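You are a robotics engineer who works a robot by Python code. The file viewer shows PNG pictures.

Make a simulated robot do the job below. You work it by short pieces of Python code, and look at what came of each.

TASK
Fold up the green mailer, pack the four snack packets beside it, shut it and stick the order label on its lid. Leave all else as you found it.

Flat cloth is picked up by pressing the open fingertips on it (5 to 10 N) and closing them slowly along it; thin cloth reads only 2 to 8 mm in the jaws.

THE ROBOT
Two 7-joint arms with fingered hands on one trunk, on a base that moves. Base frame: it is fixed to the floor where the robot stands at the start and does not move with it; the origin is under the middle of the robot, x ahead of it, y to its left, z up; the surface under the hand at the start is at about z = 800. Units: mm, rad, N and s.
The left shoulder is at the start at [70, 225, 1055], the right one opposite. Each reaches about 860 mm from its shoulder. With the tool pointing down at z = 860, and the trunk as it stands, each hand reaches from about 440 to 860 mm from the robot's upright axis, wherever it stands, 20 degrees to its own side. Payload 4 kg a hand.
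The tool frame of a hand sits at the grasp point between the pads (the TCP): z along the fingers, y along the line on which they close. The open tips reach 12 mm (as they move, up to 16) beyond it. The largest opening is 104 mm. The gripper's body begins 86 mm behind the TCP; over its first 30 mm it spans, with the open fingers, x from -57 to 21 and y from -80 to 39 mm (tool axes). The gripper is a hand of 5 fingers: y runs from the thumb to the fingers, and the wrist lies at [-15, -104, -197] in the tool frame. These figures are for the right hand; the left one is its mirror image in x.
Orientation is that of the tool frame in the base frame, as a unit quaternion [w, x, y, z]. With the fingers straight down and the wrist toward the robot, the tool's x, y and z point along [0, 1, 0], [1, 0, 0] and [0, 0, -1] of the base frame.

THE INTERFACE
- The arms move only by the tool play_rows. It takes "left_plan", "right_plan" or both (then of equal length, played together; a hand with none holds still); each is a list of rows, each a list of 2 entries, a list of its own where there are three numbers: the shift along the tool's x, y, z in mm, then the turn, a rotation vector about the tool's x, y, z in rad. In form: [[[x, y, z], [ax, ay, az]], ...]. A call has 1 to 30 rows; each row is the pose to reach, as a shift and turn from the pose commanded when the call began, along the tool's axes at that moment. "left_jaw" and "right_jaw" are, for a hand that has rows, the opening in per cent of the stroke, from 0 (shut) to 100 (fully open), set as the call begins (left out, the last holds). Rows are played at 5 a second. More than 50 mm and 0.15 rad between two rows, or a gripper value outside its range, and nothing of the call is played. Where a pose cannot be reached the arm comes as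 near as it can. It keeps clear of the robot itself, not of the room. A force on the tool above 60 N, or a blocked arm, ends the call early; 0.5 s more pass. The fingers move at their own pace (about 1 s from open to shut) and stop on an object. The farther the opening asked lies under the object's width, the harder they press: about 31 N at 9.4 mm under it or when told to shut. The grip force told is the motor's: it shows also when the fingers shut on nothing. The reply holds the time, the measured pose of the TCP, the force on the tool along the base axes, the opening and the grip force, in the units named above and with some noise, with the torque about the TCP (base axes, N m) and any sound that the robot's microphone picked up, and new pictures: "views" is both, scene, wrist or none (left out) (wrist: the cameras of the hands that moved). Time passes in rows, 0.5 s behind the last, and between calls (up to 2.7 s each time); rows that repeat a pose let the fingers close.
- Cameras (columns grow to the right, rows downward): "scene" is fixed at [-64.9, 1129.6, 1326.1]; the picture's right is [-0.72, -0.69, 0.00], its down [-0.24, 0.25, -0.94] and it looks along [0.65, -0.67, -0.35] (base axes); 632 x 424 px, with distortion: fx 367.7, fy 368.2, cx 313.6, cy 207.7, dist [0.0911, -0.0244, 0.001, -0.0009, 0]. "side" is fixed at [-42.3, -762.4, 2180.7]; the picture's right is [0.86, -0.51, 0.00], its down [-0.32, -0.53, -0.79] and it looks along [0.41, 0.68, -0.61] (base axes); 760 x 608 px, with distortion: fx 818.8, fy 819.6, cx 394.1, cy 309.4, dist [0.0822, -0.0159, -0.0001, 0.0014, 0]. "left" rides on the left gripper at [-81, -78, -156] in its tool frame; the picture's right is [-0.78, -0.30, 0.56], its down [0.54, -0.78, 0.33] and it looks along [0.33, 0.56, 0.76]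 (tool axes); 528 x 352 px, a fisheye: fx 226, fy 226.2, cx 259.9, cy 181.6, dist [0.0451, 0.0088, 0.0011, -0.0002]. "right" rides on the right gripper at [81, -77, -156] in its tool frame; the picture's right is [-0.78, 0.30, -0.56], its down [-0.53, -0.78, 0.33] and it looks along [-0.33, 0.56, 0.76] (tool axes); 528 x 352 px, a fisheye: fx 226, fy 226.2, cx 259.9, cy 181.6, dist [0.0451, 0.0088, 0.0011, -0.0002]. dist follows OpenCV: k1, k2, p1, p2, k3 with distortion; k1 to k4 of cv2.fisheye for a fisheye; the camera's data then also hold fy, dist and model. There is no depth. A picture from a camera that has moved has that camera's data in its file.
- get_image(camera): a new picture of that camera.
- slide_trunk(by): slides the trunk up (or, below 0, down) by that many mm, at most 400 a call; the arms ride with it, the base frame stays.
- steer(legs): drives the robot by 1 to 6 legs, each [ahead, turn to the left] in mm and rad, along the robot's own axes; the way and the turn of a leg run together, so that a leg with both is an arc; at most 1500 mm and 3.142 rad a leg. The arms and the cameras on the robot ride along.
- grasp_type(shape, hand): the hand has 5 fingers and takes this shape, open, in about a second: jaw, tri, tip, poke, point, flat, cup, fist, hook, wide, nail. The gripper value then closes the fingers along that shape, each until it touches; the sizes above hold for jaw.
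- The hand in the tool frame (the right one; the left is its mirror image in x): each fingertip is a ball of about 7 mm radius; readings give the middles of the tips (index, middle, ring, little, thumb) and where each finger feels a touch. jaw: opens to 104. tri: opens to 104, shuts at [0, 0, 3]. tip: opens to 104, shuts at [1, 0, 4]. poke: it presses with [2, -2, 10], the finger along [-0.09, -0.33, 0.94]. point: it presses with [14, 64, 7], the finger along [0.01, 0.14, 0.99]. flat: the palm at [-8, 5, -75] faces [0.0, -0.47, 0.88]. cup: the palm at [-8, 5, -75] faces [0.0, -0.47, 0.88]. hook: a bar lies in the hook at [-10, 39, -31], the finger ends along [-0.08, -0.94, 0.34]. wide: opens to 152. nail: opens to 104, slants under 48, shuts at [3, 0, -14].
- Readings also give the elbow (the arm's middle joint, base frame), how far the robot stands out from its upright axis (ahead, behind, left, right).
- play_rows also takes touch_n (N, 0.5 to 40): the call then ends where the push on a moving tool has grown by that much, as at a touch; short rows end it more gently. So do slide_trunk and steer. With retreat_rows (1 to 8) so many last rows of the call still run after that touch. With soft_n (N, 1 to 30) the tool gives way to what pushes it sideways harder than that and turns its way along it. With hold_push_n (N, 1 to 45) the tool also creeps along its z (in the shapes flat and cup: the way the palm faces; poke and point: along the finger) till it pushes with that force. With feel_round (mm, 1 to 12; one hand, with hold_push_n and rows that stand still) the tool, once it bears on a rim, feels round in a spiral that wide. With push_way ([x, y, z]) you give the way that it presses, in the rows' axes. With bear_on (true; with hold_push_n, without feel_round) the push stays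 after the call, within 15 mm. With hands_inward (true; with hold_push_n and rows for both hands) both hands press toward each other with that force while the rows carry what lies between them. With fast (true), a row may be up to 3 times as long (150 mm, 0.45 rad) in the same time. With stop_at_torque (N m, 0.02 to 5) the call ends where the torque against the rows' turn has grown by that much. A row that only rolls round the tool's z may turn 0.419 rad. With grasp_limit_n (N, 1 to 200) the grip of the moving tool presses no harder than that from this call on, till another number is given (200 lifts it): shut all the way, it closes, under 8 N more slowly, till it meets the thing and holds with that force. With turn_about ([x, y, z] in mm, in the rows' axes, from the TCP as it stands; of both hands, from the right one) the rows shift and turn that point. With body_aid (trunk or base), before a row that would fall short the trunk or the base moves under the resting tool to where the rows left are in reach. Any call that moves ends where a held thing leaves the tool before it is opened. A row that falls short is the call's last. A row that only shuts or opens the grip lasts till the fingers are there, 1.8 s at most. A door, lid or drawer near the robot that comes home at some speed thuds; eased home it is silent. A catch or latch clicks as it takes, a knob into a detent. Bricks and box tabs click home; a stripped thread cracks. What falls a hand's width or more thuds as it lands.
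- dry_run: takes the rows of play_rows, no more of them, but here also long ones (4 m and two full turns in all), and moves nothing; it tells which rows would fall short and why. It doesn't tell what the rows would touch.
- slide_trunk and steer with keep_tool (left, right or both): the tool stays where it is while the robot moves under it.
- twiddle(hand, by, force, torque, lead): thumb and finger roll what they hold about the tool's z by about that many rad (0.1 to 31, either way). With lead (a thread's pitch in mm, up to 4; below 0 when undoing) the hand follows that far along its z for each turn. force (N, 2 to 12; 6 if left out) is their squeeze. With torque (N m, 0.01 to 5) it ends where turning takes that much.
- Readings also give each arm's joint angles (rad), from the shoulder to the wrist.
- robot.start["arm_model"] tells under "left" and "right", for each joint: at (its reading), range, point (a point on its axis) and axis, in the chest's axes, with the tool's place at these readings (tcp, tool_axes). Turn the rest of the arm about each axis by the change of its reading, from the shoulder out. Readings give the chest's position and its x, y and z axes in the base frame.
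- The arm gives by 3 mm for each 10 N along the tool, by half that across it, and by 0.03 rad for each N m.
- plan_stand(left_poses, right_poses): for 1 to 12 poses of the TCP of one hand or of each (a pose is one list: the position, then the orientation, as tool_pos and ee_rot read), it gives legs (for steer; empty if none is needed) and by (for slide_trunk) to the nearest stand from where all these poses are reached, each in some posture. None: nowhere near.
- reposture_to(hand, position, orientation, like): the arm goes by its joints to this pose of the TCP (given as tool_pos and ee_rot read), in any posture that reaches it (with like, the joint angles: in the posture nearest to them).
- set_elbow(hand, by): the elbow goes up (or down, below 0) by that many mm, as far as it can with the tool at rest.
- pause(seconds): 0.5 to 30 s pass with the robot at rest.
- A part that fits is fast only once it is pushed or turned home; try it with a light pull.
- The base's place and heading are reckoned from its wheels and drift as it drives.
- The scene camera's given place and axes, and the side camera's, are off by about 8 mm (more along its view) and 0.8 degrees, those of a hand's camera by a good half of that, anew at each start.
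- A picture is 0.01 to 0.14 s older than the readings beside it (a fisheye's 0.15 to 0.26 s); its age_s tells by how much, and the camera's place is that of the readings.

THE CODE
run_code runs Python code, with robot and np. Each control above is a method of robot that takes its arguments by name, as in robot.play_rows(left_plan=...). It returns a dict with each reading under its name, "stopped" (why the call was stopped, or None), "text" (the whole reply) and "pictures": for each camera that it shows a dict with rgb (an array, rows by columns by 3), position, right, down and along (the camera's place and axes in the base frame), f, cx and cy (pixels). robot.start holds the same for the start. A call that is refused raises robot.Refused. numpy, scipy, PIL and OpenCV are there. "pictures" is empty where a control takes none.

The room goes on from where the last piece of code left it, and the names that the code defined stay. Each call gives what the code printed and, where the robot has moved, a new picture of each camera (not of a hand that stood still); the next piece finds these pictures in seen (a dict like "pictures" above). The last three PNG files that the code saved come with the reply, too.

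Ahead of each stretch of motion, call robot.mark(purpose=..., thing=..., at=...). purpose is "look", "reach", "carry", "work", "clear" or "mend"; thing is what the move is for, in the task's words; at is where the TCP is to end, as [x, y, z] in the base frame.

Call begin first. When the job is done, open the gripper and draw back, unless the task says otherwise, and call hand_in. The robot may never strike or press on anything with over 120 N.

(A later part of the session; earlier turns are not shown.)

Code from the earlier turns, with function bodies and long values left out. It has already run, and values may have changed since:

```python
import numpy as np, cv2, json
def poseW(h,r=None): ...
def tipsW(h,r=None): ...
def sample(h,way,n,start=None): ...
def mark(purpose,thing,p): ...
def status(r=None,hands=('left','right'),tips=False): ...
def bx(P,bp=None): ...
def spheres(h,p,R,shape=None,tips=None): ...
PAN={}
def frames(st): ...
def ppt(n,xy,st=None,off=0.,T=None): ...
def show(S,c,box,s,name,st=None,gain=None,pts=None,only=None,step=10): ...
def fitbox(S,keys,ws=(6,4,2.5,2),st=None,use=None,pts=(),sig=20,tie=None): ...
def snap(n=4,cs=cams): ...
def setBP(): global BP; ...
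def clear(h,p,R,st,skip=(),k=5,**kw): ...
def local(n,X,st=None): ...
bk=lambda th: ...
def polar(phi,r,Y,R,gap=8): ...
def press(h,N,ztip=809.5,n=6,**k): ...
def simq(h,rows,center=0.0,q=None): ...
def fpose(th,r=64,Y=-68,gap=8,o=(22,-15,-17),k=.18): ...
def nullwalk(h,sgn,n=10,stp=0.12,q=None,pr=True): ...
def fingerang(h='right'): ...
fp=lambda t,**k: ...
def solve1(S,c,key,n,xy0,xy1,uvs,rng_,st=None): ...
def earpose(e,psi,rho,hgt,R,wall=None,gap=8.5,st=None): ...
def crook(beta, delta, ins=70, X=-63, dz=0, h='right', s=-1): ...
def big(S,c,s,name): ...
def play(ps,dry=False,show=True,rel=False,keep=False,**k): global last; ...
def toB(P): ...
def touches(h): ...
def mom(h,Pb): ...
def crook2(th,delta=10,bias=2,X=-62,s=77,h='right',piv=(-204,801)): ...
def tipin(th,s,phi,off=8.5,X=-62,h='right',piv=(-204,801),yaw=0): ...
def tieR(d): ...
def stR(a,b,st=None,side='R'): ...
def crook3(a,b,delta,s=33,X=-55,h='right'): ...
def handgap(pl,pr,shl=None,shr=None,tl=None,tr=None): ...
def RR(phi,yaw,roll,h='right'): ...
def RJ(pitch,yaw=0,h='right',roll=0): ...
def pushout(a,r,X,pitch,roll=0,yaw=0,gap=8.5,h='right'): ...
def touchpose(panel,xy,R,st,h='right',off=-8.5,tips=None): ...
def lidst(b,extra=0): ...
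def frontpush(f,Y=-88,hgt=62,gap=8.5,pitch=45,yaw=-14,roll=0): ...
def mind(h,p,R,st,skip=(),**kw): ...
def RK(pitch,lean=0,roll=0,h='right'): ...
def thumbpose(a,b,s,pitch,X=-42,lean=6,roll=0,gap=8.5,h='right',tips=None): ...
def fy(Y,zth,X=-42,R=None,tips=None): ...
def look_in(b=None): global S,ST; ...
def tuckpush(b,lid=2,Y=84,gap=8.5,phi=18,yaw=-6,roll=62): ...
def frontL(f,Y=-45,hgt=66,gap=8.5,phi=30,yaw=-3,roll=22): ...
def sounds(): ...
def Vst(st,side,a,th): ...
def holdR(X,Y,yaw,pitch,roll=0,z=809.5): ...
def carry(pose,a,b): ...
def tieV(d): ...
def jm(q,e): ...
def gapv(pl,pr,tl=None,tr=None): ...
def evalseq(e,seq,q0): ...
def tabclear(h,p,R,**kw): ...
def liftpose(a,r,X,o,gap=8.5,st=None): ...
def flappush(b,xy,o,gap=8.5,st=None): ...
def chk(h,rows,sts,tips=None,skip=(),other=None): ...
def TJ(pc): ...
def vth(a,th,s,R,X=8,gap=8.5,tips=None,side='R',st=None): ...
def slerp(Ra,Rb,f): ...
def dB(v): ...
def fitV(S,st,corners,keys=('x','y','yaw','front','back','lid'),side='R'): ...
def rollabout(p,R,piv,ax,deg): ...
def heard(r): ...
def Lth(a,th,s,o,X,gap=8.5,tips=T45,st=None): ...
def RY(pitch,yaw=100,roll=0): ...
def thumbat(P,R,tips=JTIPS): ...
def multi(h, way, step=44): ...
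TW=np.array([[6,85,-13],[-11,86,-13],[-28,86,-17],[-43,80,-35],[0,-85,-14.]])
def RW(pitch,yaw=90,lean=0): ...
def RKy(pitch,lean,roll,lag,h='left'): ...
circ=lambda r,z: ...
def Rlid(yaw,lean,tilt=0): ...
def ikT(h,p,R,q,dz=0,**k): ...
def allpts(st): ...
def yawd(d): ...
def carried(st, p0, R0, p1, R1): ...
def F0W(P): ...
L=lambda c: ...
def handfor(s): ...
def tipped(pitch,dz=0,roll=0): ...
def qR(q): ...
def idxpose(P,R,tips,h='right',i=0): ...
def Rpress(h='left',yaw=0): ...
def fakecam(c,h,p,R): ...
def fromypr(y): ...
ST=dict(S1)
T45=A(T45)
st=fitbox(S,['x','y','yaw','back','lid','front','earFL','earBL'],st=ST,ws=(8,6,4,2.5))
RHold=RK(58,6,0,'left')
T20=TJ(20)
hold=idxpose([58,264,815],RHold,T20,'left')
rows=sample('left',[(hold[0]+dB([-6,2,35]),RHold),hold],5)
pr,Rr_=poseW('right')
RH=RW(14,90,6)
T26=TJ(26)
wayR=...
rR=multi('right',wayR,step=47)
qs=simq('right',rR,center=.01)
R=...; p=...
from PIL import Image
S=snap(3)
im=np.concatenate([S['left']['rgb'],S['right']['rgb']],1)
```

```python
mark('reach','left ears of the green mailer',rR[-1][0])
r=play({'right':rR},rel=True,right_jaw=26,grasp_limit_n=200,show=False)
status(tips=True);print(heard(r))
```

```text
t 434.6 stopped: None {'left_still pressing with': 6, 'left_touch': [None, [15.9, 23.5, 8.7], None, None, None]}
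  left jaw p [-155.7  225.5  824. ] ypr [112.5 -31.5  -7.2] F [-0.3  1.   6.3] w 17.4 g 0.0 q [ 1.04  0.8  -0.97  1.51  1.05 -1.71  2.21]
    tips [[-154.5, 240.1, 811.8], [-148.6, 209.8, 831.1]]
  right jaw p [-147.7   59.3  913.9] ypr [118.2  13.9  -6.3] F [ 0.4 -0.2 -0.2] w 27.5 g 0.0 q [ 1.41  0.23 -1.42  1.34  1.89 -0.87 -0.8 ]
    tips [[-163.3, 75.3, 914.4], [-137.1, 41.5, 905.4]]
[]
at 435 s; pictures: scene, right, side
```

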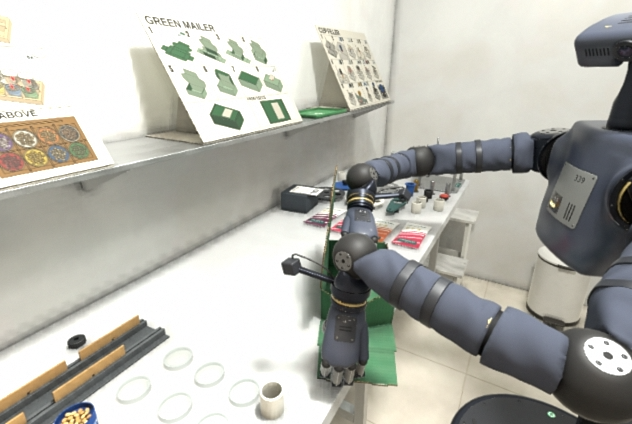

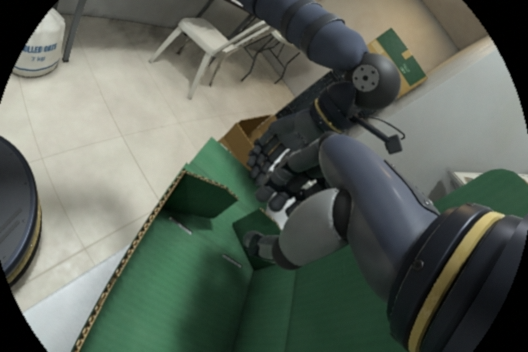

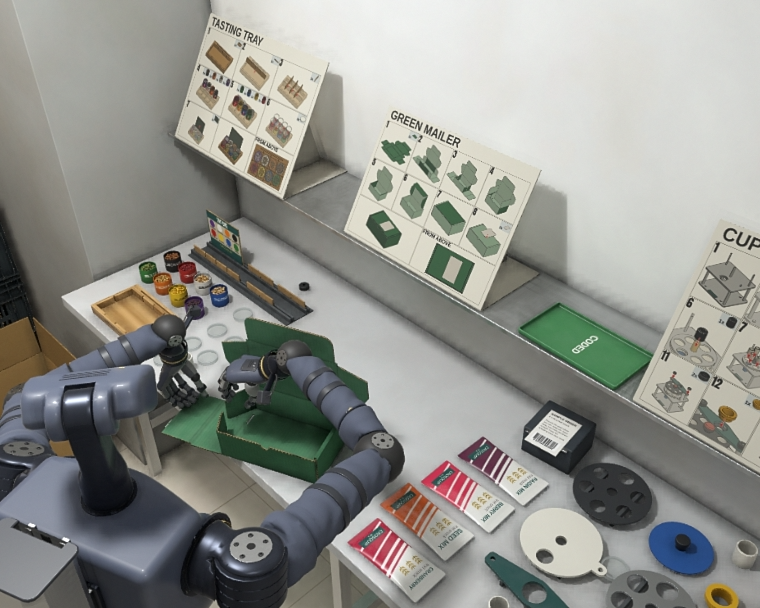

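```python
p,R=poseW('right')
print('gap to left hand if wide',gapv(poseW('left'),(p,R),tr=TW), mind('right',p,R,ST,tips=TW))
last=robot.grasp_type(shape='wide',hand='right')
status(tips=True);print(np.array(last['right_fingertips']));print(toB(tipsW('right')).round(0))
S=snap(4)
st=fitbox(S,['x','y','yaw','back','lid','earFL','earBL'])
a=show(S,'side',(150,300,390,500),4,'/tmp/a.png',st=st)
b=show(S,'right',(40,100,400,352),3,'/tmp/b.png',st=st,gain=.7)
```

```text
gap to left hand if wide 49.74358851878155 (np.float64(25.31196464734374), 'wrist/tuck')
t 435.5 stopped: None {'left_still pressing with': 6, 'left_touch': [None, [15.1, 22.8, 7.9], None, None, None]}
  left jaw p [-155.1  224.4  823.7] ypr [112.5 -31.6  -7.1] F [-0.7  0.1  5.1] w 18.5 g 0.2 q [ 1.04  0.8  -0.97  1.51  1.05 -1.71  2.21]
    tips [[-153.8, 238.9, 811.5], [-147.9, 208.7, 830.8]]
  right wide p [-147.4   58.9  913.9] ypr [118.1  13.9  -6.3] F [ 0.3 -0.7 -0.4] w 147.1 g 0.1 q [ 1.41  0.23 -1.42  1.34  1.89 -0.87 -0.8 ]
    tips [[-188.8, 122.1, 945.9], [-108.3, -13.1, 906.2]]
[[  5.4  80.7 -13.7]
 [-11.6  81.2 -12.1]
 [-28.1  81.8 -15.2]
 [-47.2  72.1 -30.9]
 [ -1.9 -81.4 -12. ]]
[[-23. 175. 946.]
 [ -6. 176. 946.]
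 [ 10. 176. 951.]
 [ 28. 163. 966.]
 [-11.  18. 906.]]
{'x': -99.2, 'y': -31.3, 'yaw': 23.8, 'back': 86.9, 'lid': 9.4, 'earFL': 64.0, 'earBL': 56.3} med res 0.30
  edges {'base': 39, 'front': 36, 'lid': 12, 'tuck': 39, 'flapL': 27, 'earBL': 17, 'outL': 34, 'inL': 60, 'flapR': 17, 'earFR': 5, 'outR': 5, 'back': 33, 'earFL': 5, 'earBR': 1, 'topR': 3, 'inR': 2}
at 436 s; pictures: scene, right, side, a.png, b.png
```

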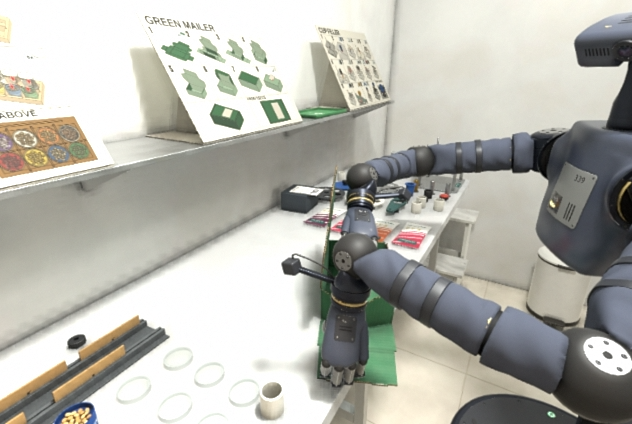

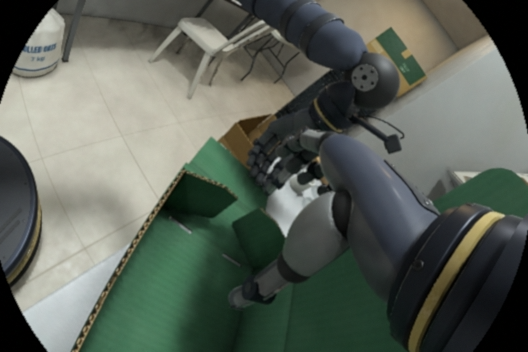

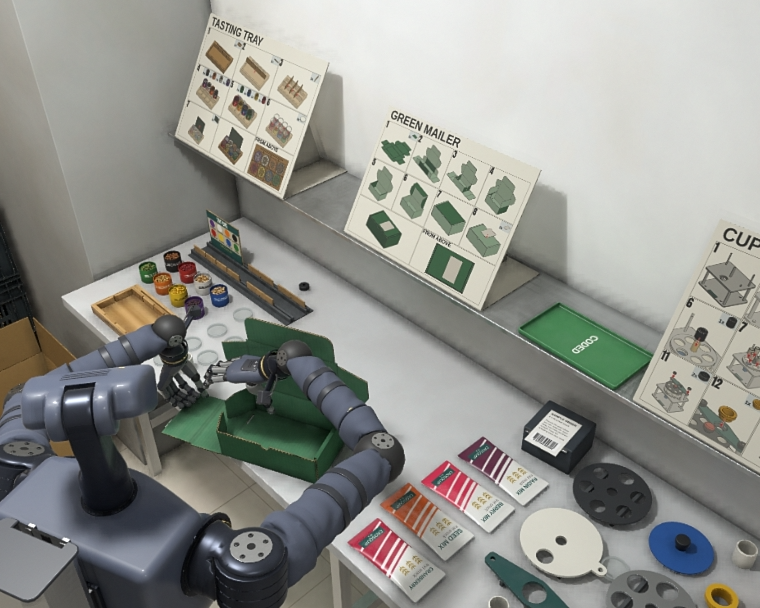

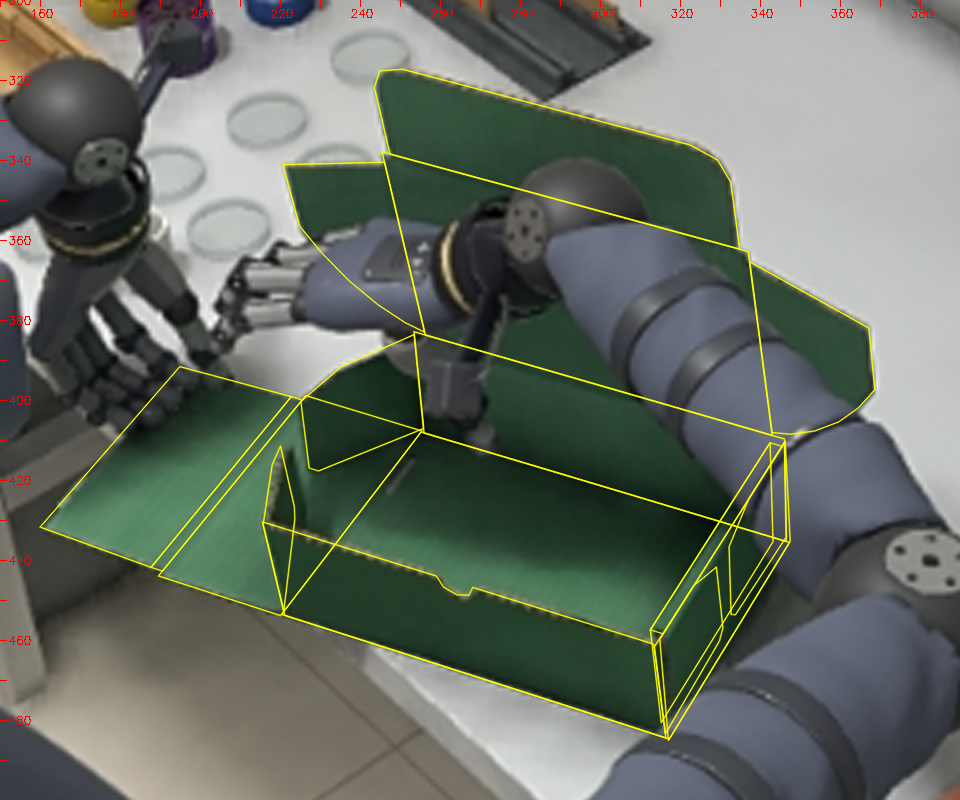

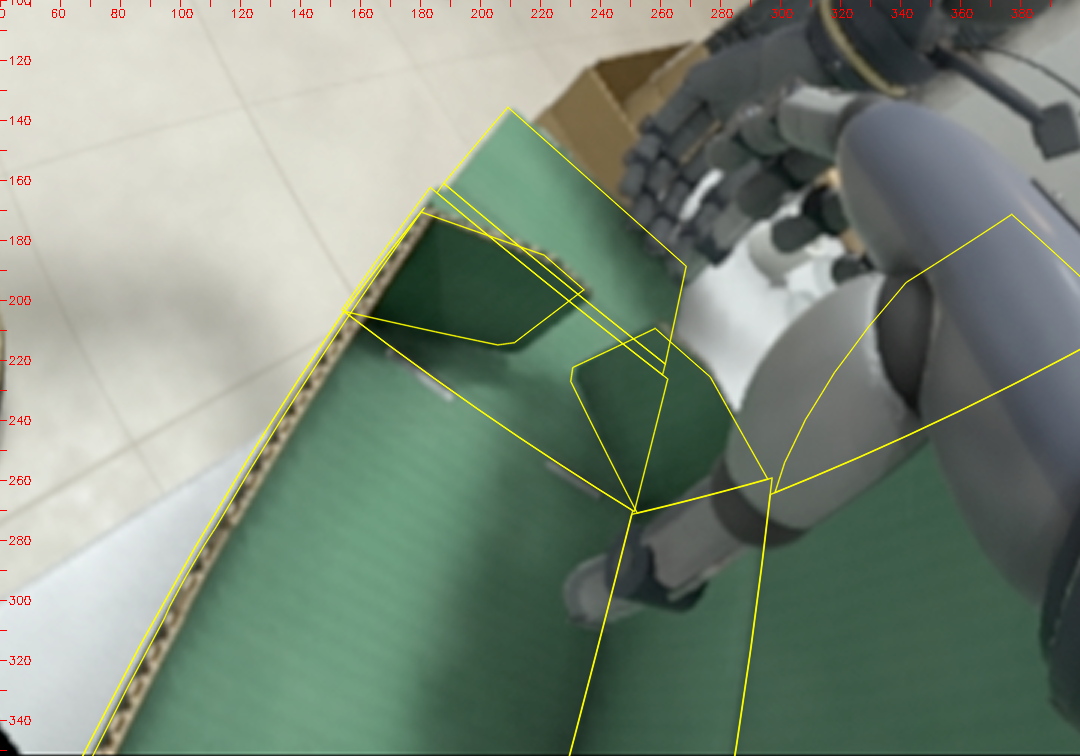

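```python
TW=np.array(last['right_fingertips'])
st2=fitbox(S,['x','y','yaw','back','lid','earFL','earBL','front','outL','tuck','flapL'],st={**st,'earFL':68})
ST=st2;setBP()
print(toB(tipsW('left')).round(0),touches('left'));print(toB(tipsW('right')).round(0))
for e in ('earFL','earBL'):
    print(e,toB(ppt(e,PAN[e]['poly'])).round(0).tolist())
print('lid',toB(ppt('lid',PAN['lid']['poly'])).round(0).tolist())
print('tuck',toB(ppt('tuck',PAN['tuck']['poly'])).round(0).tolist())
print('flapL',toB(ppt('flapL',PAN['flapL']['poly'])).round(0).tolist())
b=show(S,'right',(100,100,340,330),4,'/tmp/b.png',st=ST,gain=.7)
b=show(S,'left',(100,120,400,352),3,'/tmp/c.png',st=ST,gain=.7)
```

```text
{'x': -99.0, 'y': -31.6, 'yaw': 23.9, 'back': 85.6, 'lid': 11.6, 'earFL': 68.0, 'earBL': 57.2, 'front': 86.7, 'outL': 0.2, 'tuck': -1.7, 'flapL': 1.8} med res 0.26
  edges {'base': 38, 'front': 36, 'lid': 12, 'tuck': 38, 'flapL': 27, 'earBL': 15, 'outL': 34, 'inL': 56, 'flapR': 18, 'earFR': 7, 'outR': 5, 'back': 29, 'earFL': 5, 'earBR': 2, 'topR': 3, 'inR': 2}
[[ 59. 270. 812.]
 [ 42. 270. 810.]
 [ 25. 271. 811.]
 [ 10. 278. 819.]
 [ 53. 240. 831.]] {1: [38.8, 271.5, 803.5]}
[[-20. 177. 946.]
 [ -3. 179. 946.]
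 [ 13. 179. 951.]
 [ 31. 167. 966.]
 [ -1.  21. 906.]]
earFL [[-78.0, 118.0, 805.0], [-15.0, 144.0, 808.0], [-11.0, 146.0, 814.0], [-14.0, 146.0, 865.0], [-39.0, 136.0, 877.0], [-82.0, 118.0, 877.0]]
earBL [[78.0, 119.0, 805.0], [21.0, 155.0, 809.0], [17.0, 158.0, 815.0], [21.0, 158.0, 865.0], [44.0, 144.0, 877.0], [83.0, 119.0, 877.0]]
lid [[84.0, -111.0, 879.0], [65.0, -111.0, 1029.0], [65.0, 111.0, 1029.0], [84.0, 111.0, 879.0]]
tuck [[65.0, -106.0, 1029.0], [60.0, -106.0, 1080.0], [58.0, -100.0, 1095.0], [58.0, -85.0, 1101.0], [58.0, 85.0, 1101.0], [58.0, 100.0, 1095.0], [60.0, 106.0, 1080.0], [65.0, 106.0, 1029.0]]
flapL [[83.0, 111.0, 882.0], [82.0, 123.0, 885.0], [81.0, 139.0, 895.0], [78.0, 155.0, 910.0], [76.0, 168.0, 928.0], [73.0, 180.0, 948.0], [66.0, 180.0, 997.0], [66.0, 111.0, 1021.0]]
at 436 s; pictures: b.png, c.png
```

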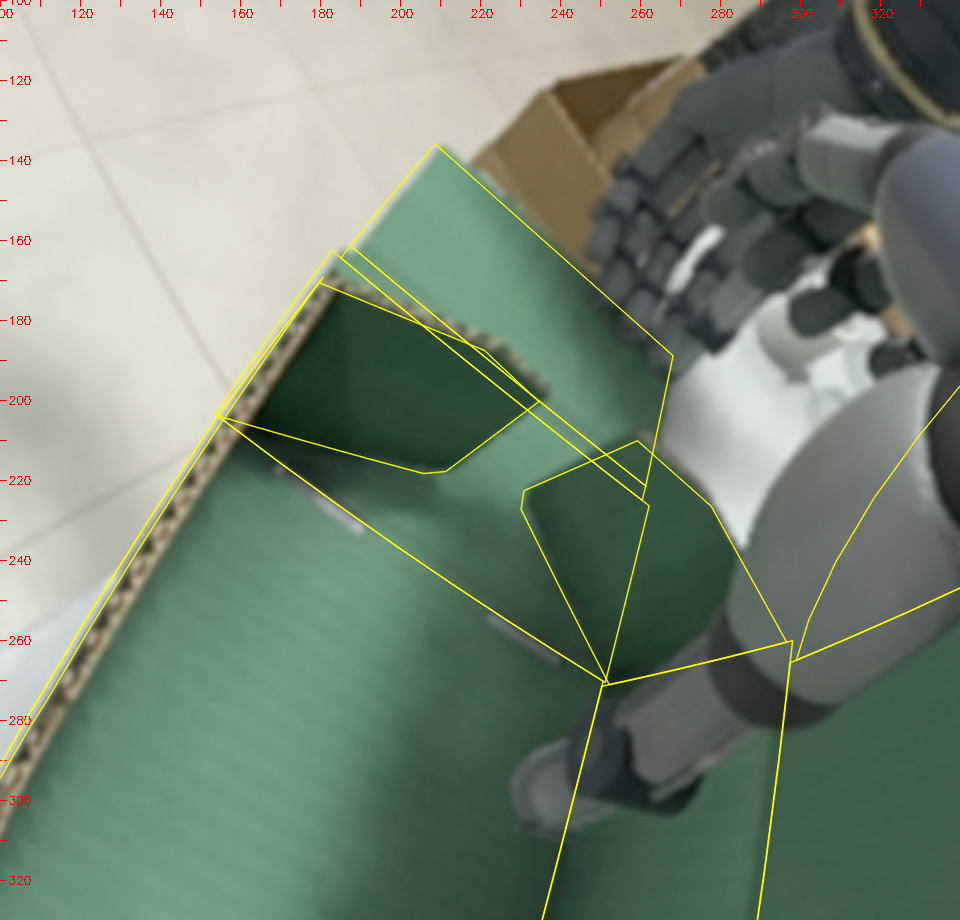

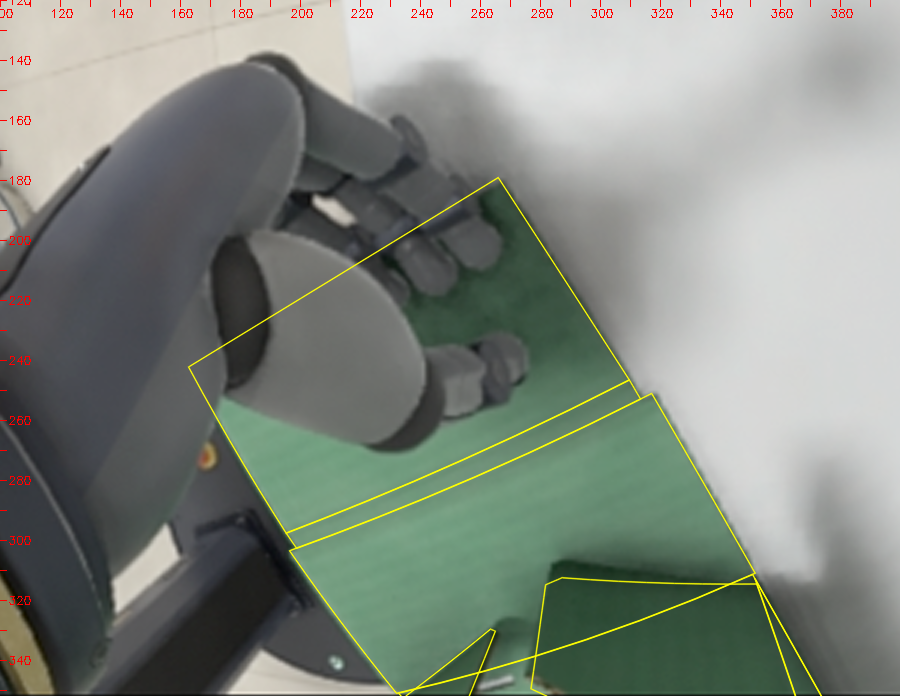

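```python
def earpsi(p,R,tips,st=None):
    st=st or ST;o=[]
    n,P,r=spheres('right',p,R,tips=tips)
    for e in ('earFL','earBL'):
        res=None
        for psi in np.arange(105,40,-1.):
            T=frames({**st,e:psi});Rr,t=T[e];Q=(P-t)@Rr;poly=PAN[e]['poly'].astype(np.float32)
            d=[(np.hypot(max(-cv2.pointPolygonTest(poly,(float(q[0]),float(q[1])),True),0),q[2])-ri-.8,ni) for q,ri,ni in zip(Q,r,n) if abs(q[2])<30]
            if d and min(d)[0]<0: res=(psi,min(d)[1]);break
        o.append(res)
    return o
for pitch in (10,14):
  RH=RW(pitch,90,6)
  for P in [(4,22,860),(4,22,816),(2,0,814),(-3,-10,812),(-3,-14,809.5),(-3,-18,809.5),(-3,-22,809.5)]:
    p,R=thumbat(P,RH,TW)
    print(pitch,P,toB(p+TW@R.T)[:4].round(0).tolist(),earpsi(p,R,TW),clear('right',p,R,ST,tips=TW,k=3),'gap %.0f'%gapv(poseW('left'),(p,R),tr=TW))
```

```text
10 (4, 22, 860) [[-6.0, 181.0, 889.0], [11.0, 182.0, 889.0], [27.0, 182.0, 894.0], [44.0, 170.0, 910.0]] [None, None] wrist/tuck 16 wrist/lid 18 f3/flapL 24 gap 57
10 (4, 22, 816) [[-6.0, 181.0, 845.0], [11.0, 182.0, 845.0], [27.0, 182.0, 850.0], [44.0, 170.0, 866.0]] [None, (np.float64(59.0), 'f2')] f2/earBL -1 tip2/earBL 3 f1/earBL 6 gap 50
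10 (2, 0, 814) [[-8.0, 159.0, 843.0], [9.0, 160.0, 843.0], [25.0, 160.0, 848.0], [42.0, 148.0, 864.0]] [(np.float64(75.0), 'f0'), (np.float64(83.0), 'f2')] tip2/earBL -7 tip3/earBL -7 f0/earFL -3 gap 71
10 (-3, -10, 812) [[-13.0, 149.0, 841.0], [4.0, 150.0, 841.0], [20.0, 150.0, 846.0], [37.0, 138.0, 862.0]] [(np.float64(86.0), 'f0'), (np.float64(93.0), 'f3')] tip0/earFL -8 f0/earFL -7 tip2/earBL -1 gap 82
10 (-3, -14, 809.5) [[-13.0, 145.0, 838.0], [4.0, 146.0, 839.0], [20.0, 146.0, 844.0], [37.0, 134.0, 859.0]] [(np.float64(93.0), 'f0'), (np.float64(101.0), 'f3')] tip0/earFL -8 f0/earFL -4 thtip/base 0 gap 86
10 (-3, -18, 809.5) [[-13.0, 141.0, 838.0], [4.0, 142.0, 839.0], [20.0, 142.0, 844.0], [37.0, 130.0, 859.0]] [(np.float64(97.0), 'f0'), (np.float64(105.0), 'f3')] tip0/earFL -4 f0/earFL 0 thtip/base 0 gap 90
10 (-3, -22, 809.5) [[-13.0, 137.0, 838.0], [4.0, 138.0, 839.0], [20.0, 138.0, 844.0], [37.0, 126.0, 859.0]] [(np.float64(100.0), 'f0'), (np.float64(105.0), 'f3')] tip0/earFL -0 thtip/base 0 f0/earFL 4 gap 93
14 (4, 22, 860) [[-8.0, 179.0, 900.0], [10.0, 180.0, 900.0], [26.0, 180.0, 905.0], [43.0, 166.0, 920.0]] [None, None] wrist/tuck 16 wrist/lid 17 f3/flapL 24 gap 63
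14 (4, 22, 816) [[-8.0, 179.0, 856.0], [10.0, 180.0, 856.0], [26.0, 180.0, 861.0], [43.0, 166.0, 876.0]] [None, (np.float64(50.0), 'tip2')] f2/earBL 4 tip2/earBL 4 thtip/base 7 gap 54
14 (2, 0, 814) [[-10.0, 157.0, 854.0], [8.0, 158.0, 854.0], [24.0, 158.0, 859.0], [41.0, 144.0, 874.0]] [(np.float64(70.0), 'f0'), (np.float64(74.0), 'f2')] tip3/earBL -7 tip2/earBL -6 f0/earFL -1 gap 75
14 (-3, -10, 812) [[-15.0, 147.0, 852.0], [3.0, 148.0, 852.0], [19.0, 148.0, 857.0], [36.0, 134.0, 872.0]] [(np.float64(80.0), 'f0'), (np.float64(86.0), 'tip3')] tip0/earFL -7 f0/earFL -3 tip2/earBL 2 gap 86
14 (-3, -14, 809.5) [[-15.0, 143.0, 849.0], [3.0, 144.0, 850.0], [19.0, 144.0, 855.0], [36.0, 130.0, 869.0]] [(np.float64(89.0), 'f0'), (np.float64(94.0), 'f3')] tip0/earFL -6 f0/earFL -0 thtip/base 0 gap 90
14 (-3, -18, 809.5) [[-15.0, 139.0, 849.0], [3.0, 140.0, 850.0], [19.0, 140.0, 855.0], [36.0, 126.0, 869.0]] [(np.float64(93.0), 'f0'), (np.float64(99.0), 'f3')] tip0/earFL -2 thtip/base 0 f0/earFL 3 gap 93
14 (-3, -22, 809.5) [[-15.0, 135.0, 849.0], [3.0, 136.0, 850.0], [19.0, 136.0, 855.0], [36.0, 122.0, 869.0]] [(np.float64(96.0), 'f0'), (np.float64(103.0), 'f3')] thtip/base 0 tip0/earFL 2 f0/earFL 7 gap 97
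at 436 s; pictures: none, as the robot has not moved
```

```python
RH=RW(14,90,6)
way=[thumbat(P,RH,TW) for P in [(1,24,870),(1,24,830),(0,12,818),(-5,-12,813)]]
rows=sample('right',way,8)
for p,R in rows: print(toB(p+TW@R.T)[[0,2,4]].round(0).tolist(),clear('right',p,R,ST,tips=TW,k=3),'gap %.0f'%gapv(poseW('left'),(p,R),tr=TW))
play({'right':rows},dry=True,rel=True)
mark('work','left ears of the green mailer',rows[-1][0])
r=play({'right':rows},rel=True,show=False)
status(tips=True);print(touches('right'),toB(tipsW('right')).round(0))
```

```text
[[-17.0, 178.0, 937.0], [17.0, 180.0, 942.0], [-0.0, 22.0, 897.0]] wrist/tuck 15 wrist/lid 22 f3/lid 27 gap 54
[[-12.0, 180.0, 922.0], [21.0, 181.0, 927.0], [1.0, 23.0, 882.0]] wrist/tuck 17 wrist/lid 21 f3/flapL 26 gap 57
[[-11.0, 181.0, 903.0], [23.0, 182.0, 909.0], [1.0, 24.0, 864.0]] wrist/tuck 19 wrist/lid 20 f3/flapL 27 gap 63
[[-11.0, 181.0, 885.0], [23.0, 182.0, 890.0], [1.0, 24.0, 845.0]] wrist/lid 21 wrist/tuck 21 tip1/earBL 27 gap 58
[[-11.0, 180.0, 867.0], [23.0, 181.0, 872.0], [1.0, 23.0, 827.0]] tip2/earBL 13 f2/earBL 13 tip3/earBL 16 gap 56
[[-12.0, 165.0, 856.0], [21.0, 166.0, 862.0], [-1.0, 8.0, 817.0]] tip2/earBL -5 tip3/earBL -2 f2/earBL 2 gap 68
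[[-15.0, 152.0, 853.0], [18.0, 153.0, 859.0], [-3.0, -5.0, 813.0]] tip0/earFL -6 f0/earFL -4 tip2/earBL -2 gap 81
[[-17.0, 145.0, 853.0], [17.0, 146.0, 858.0], [-5.0, -12.0, 813.0]] tip0/earFL -7 f0/earFL -2 thtip/base 4 gap 89
8 rows: every row is in reach
t 437.6 stopped: None {'left_still pressing with': 6, 'left_touch': [None, [16.6, 22.9, 9.7], None, None, None], 'right_touch': [[9.0, 65.8, -40.7], None, None, None, None]}
  left jaw p [-156.3  224.9  823.5] ypr [112.3 -31.6  -7.1] F [-0.2 -0.   6.2] w 17.7 g 0.1 q [ 1.04  0.8  -0.97  1.51  1.05 -1.71  2.21]
    tips [[-155.0, 239.5, 811.3], [-149.2, 209.2, 830.6]]
  right wide p [-133.1   31.7  818.9] ypr [115.4  14.   -6.4] F [ 0.   0.  -0.1] w 151.7 g 0.1 q [ 1.24  0.3  -1.46  1.35  1.83 -0.77 -0.9 ]
    tips [[-173.3, 98.0, 852.3], [-98.3, -45.8, 812.3]]
{0: [-20.5, 125.6, 873.1]} [[-15. 149. 852.]
 [  3. 149. 854.]
 [ 20. 149. 858.]
 [ 34. 138. 880.]
 [ -5. -13. 812.]]
at 438 s; pictures: scene, right, side
```

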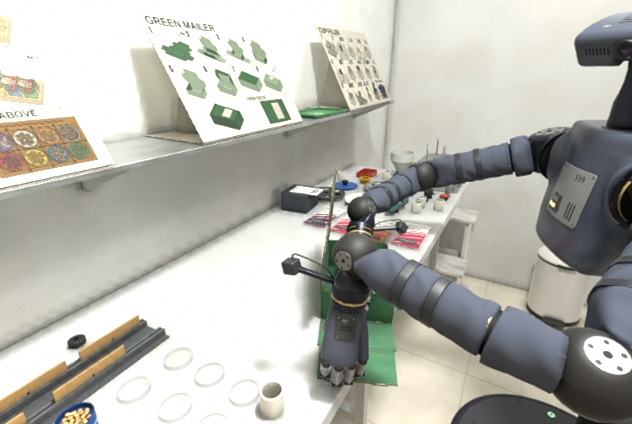

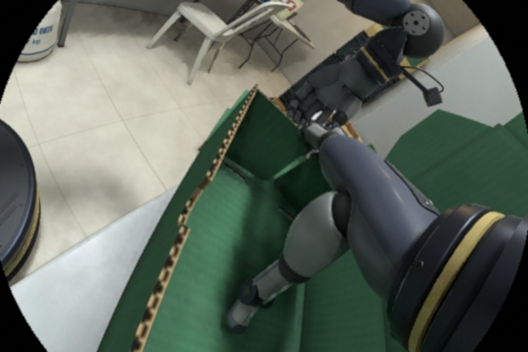

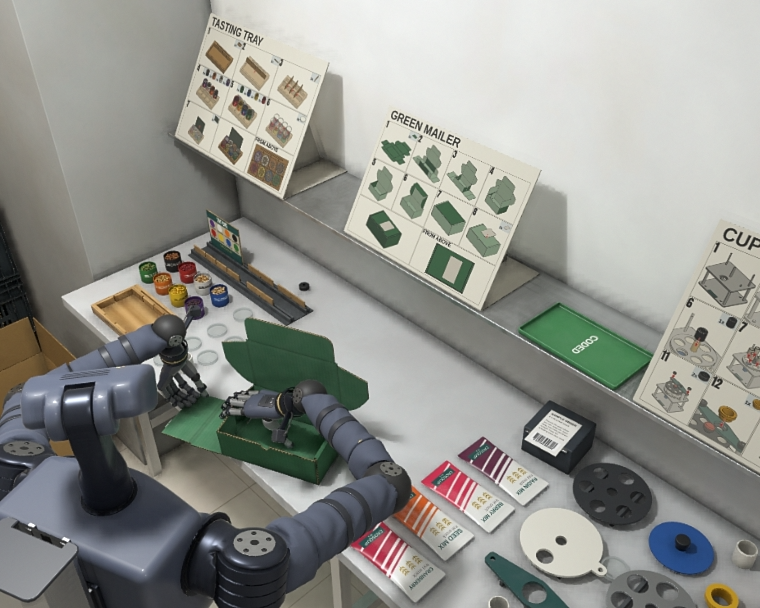

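```python
S=snap(4)
st=fitbox(S,['x','y','yaw','back','lid'],st={**ST,'earFL':85,'earBL':88})
a=show(S,'side',(150,340,350,500),5,'/tmp/a.png',st=st,only=['earFL','earBL','outL'],gain=.7)
b=show(S,'right',(150,60,400,300),4,'/tmp/b.png',st=st,gain=.6,only=['earFL','earBL'])
b=show(S,'left',(200,220,460,352),4,'/tmp/c.png',st=st,gain=.6,only=['earFL','earBL','outL'])
```

```text
{'x': -98.8, 'y': -31.5, 'yaw': 23.9, 'back': 85.9, 'lid': 11.3} med res 0.21
  edges {'base': 61, 'front': 59, 'back': 28, 'lid': 13, 'tuck': 40, 'flapL': 47, 'earBL': 9, 'outL': 41, 'inL': 50, 'flapR': 22, 'outR': 5, 'earFL': 9, 'earFR': 4, 'earBR': 3, 'topR': 3, 'inR': 3}
at 438 s; pictures: a.png, b.png, c.png
```

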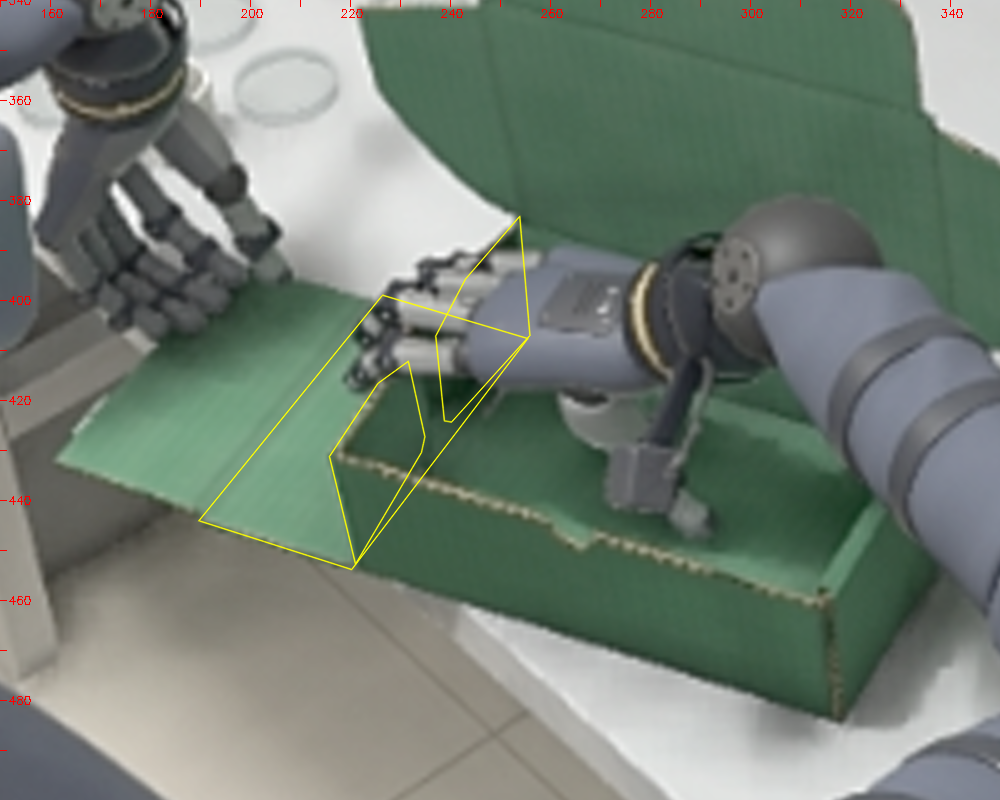

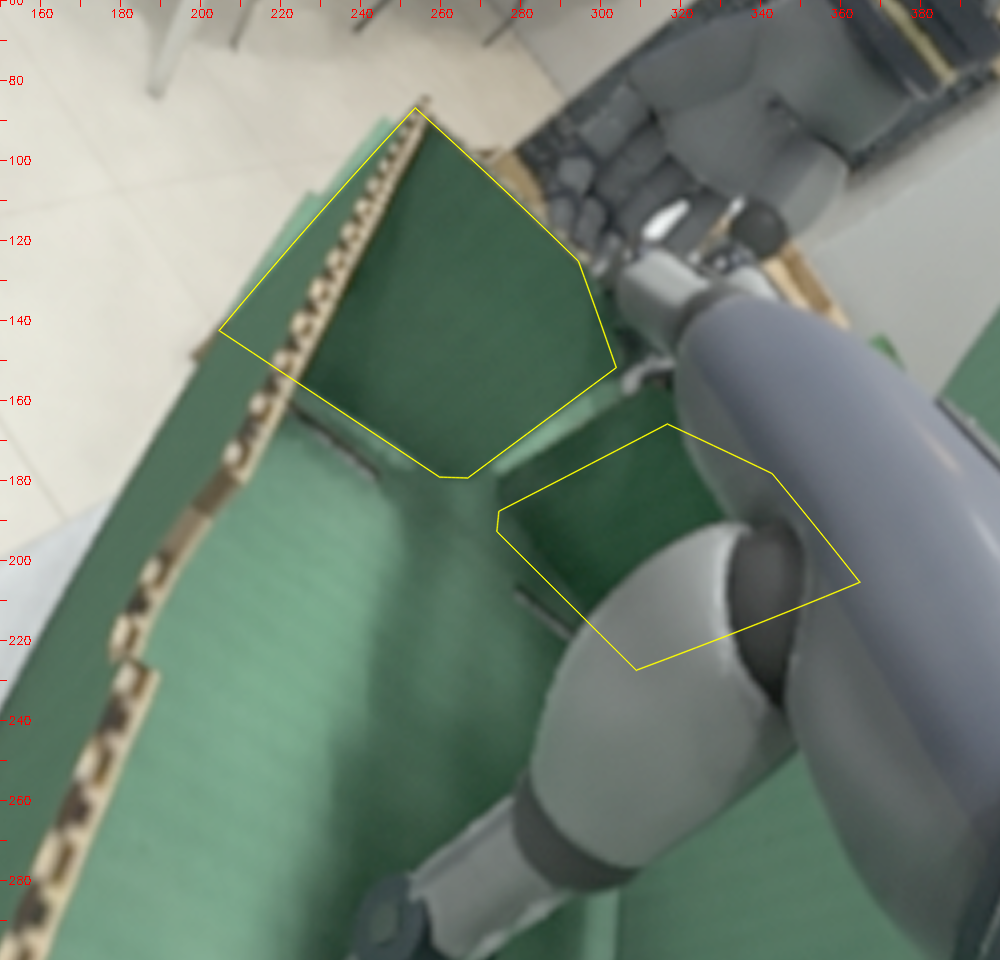

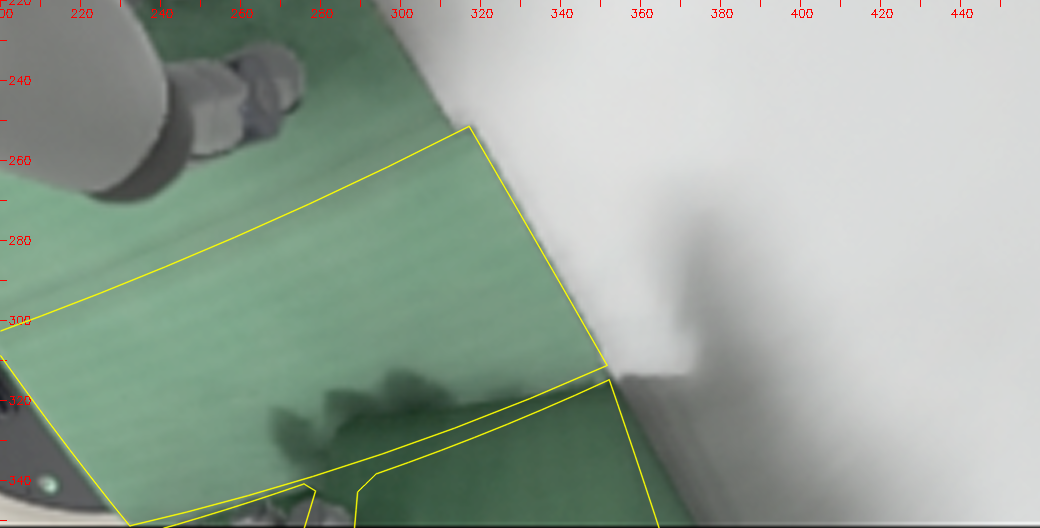

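```python
ST={**st};setBP()
p1=thumbat((-3,-18,811),RH,TW);p2=thumbat((-3,-19,809),RH,TW)
mark('work','left ears of the green mailer',p2[0])
r=play({'right':[p1,p2,p2,p2,p2,p2,p2]},rel=True,hold_push_n=12,push_way=[float(v) for v in poseW('right')[1].T@[0,0,-1]],bear_on=True,show=False)
status(tips=True);print(touches('right'),toB(tipsW('right')).round(0))
S=snap(4)
st=fitbox(S,['x','y','yaw','back','lid'],st={**ST,'earFL':90,'earBL':84})
b=show(S,'right',(150,60,400,300),4,'/tmp/b.png',st=st,gain=.6,only=['earFL','earBL'])
b=show(S,'left',(200,220,460,352),4,'/tmp/c.png',st=st,gain=.6,only=['earFL','earBL','outL'])
```

```text
t 439.5 stopped: None {'left_mean force': [0.89, 0.44, 5.4], 'left_still pressing with': 6, 'left_touch': [None, [15.8, 22.7, 7.6], None, None, None], 'right_mean force': [-0.58, 1.39, 10.84], 'right_still pressing with': 12, 'right_touch': [[11.5, 61.5, -46.6], None, None, [-44.8, 73.2, -38.3], [-0.2, -85.1, -9.8]]}
  left jaw p [-155.2  224.7  823.4] ypr [112.4 -31.6  -7.3] F [0.8 0.5 7.1] w 19.0 g 0.1 q [ 1.04  0.8  -0.97  1.51  1.05 -1.7   2.21]
    tips [[-153.9, 239.2, 811.2], [-148.1, 209.0, 830.5]]
  right wide p [-130.1   24.4  814.5] ypr [115.5  14.4  -6.6] F [ 0.4  1.3 13.6] w 151.7 g 0.0 q [ 1.22  0.32 -1.44  1.35  1.83 -0.77 -0.93]
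    tips [[-170.3, 90.4, 848.5], [-95.0, -52.6, 808.8]]
{0: [-24.0, 111.7, 873.4], 3: [32.5, 125.0, 874.5], 4: [-4.6, -21.0, 802.8]} [[-16. 140. 848.]
 [  3. 140. 850.]
 [ 17. 141. 854.]
 [ 33. 130. 877.]
 [ -5. -21. 809.]]
{'x': -98.3, 'y': -32.0, 'yaw': 23.9, 'back': 89.3, 'lid': 7.7} med res 0.30
  edges {'base': 60, 'front': 58, 'back': 35, 'lid': 14, 'tuck': 38, 'flapL': 51, 'earBL': 12, 'outL': 42, 'inL': 49, 'flapR': 22, 'outR': 9, 'earFL': 5, 'earFR': 5, 'earBR': 4, 'topR': 3, 'inR': 3}
at 439 s; pictures: scene, right, side, b.png, c.png
```

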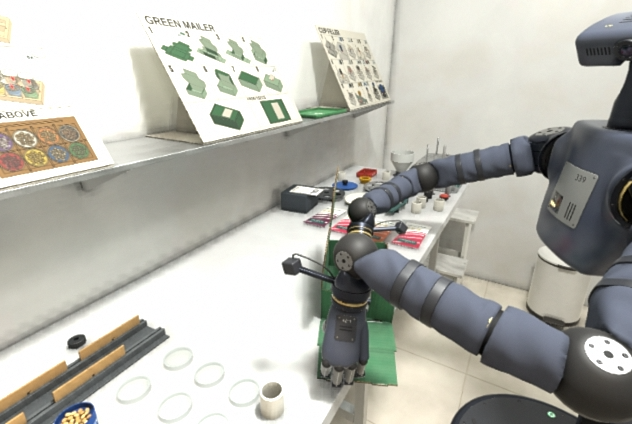

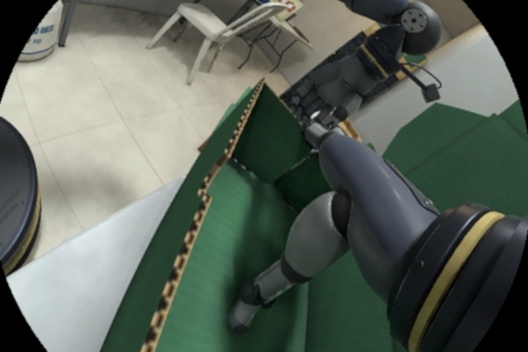

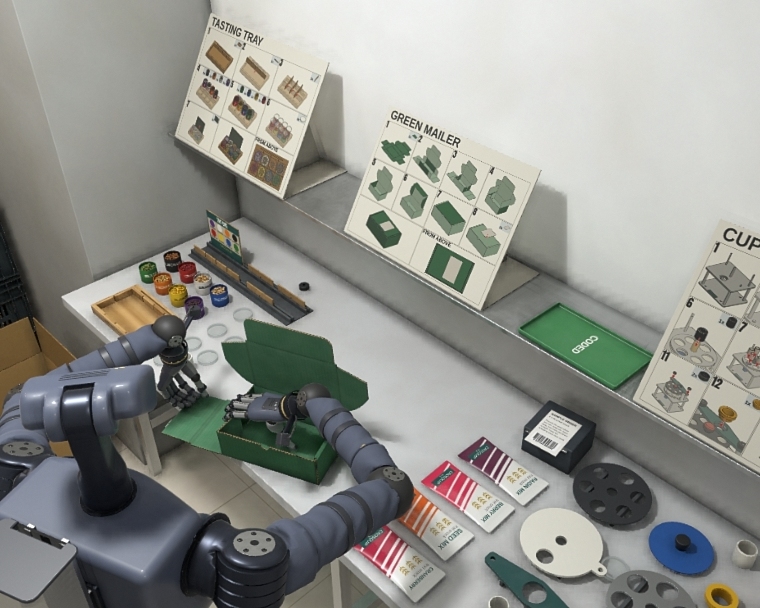

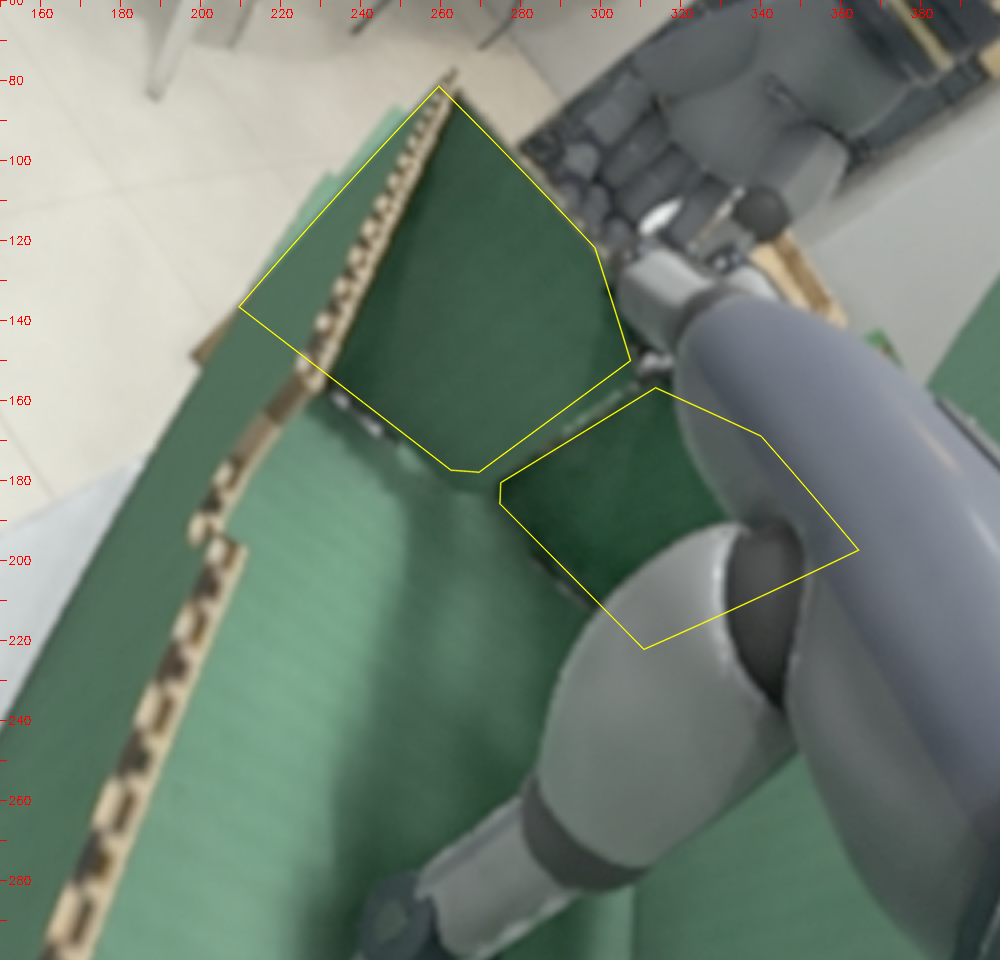

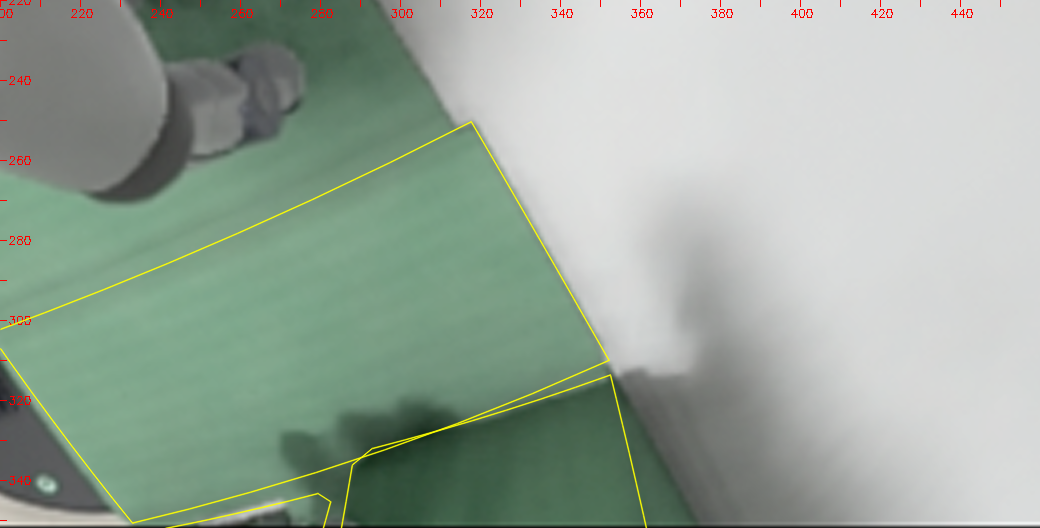

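```python
ST={**st,'earFL':92,'earBL':84,'front':89};setBP()
p0,R0=poseW('left');print(toB(p0))
T45L=T45*[-1,1,1]
def Lthumb(P,o): 
    R=RK(*o,'left');return bx(P)-R@T45L[4],R
way=[(p0+dB([-2,4,14]),R0),Lthumb((25,285,858),(48,6,-2)),Lthumb((-8,322,835),(28,5,-5)),Lthumb((-20,318,797),(12,4,-7)),Lthumb((-16,292,786),(8,4,-7)),Lthumb((-12,271,786),(8,4,-7))]
rows=sample('left',way,15)
qs=simq('left',rows,center=0.02)
for (p,R),(q,e,pts) in zip(rows,qs):
    t=toB(p+T45L@R.T).round(0)
    print(t[0],t[4],clear('left',p,R,ST,tips=T45,k=2),tabclear('left',p,R,tips=T45),'jm %.2f'%jm(q,e),q.round(2)[[5,6]],pts[-3:].round(0).tolist() if 0 else '')
play({'left':rows},dry=True,rel=True)
```

```text
[ 52.19 257.65 823.4 ]
[ 59. 284. 817.] [ 50. 232. 850.] tip1/inL 6 tip2/inL 7 (9, 57) jm 0.30 [-1.71  2.22] 
[ 50. 303. 818.] [ 41. 252. 854.] tip1/inL 16 tip0/inL 18 (10, 59) jm 0.34 [-1.66  2.17] 
[ 42. 321. 817.] [ 32. 273. 856.] tip1/inL 32 tip0/inL 32 (10, 66) jm 0.40 [-1.6  2.1] 
[ 33. 332. 815.] [ 23. 288. 858.] tip1/inL 42 tip0/inL 42 (9, 74) jm 0.46 [-1.55  2.03] 
[ 23. 339. 810.] [ 13. 298. 857.] tip1/inL 48 tip0/inL 48 (14, 84) jm 0.51 [-1.5   1.97] 
[ 14. 345. 802.] [  5. 307. 852.] thtip/inL 48 tip1/inL 53 (22, 93) jm 0.55 [-1.46  1.91] 
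[  6. 349. 793.] [ -2. 315. 845.] thtip/inL 46 tip1/inL 58 (30, 101) jm 0.59 [-1.42  1.84] 
[  0. 350. 783.] [ -7. 321. 838.] thtip/inL 44 tip1/inL 61 (36, 99) jm 0.62 [-1.39  1.77] 
[ -3. 349. 773.] [-10. 324. 830.] thtip/inL 41 th/inL 61 (39, 80) jm 0.63 [-1.38  1.7 ] 
[ -7. 345. 761.] [-13. 324. 820.] thtip/inL 37 th/inL 56 (41, 89) jm 0.63 [-1.38  1.63] 
[-11. 339. 749.] [-16. 323. 809.] thtip/inL 32 th/inL 51 (41, 94) jm 0.63 [-1.38  1.56] 
[-16. 330. 736.] [-20. 318. 797.] thtip/inL 27 th/inL 44 (42, 97) jm 0.62 [-1.38  1.5 ] 
[-13. 307. 725.] [-17. 300. 787.] thtip/inL 14 th/inL 26 (31, 83) jm 0.63 [-1.37  1.46] 
[-10. 288. 724.] [-14. 281. 786.] thtip/inL 4 th/inL 8 (20, 66) jm 0.66 [-1.35  1.5 ] 
[ -8. 278. 724.] [-12. 271. 786.] th/inL -2 thtip/inL -2 (14, 56) jm 0.67 [-1.34  1.52] 
15 rows: every row is in reach
at 439 s; pictures: scene, side
```

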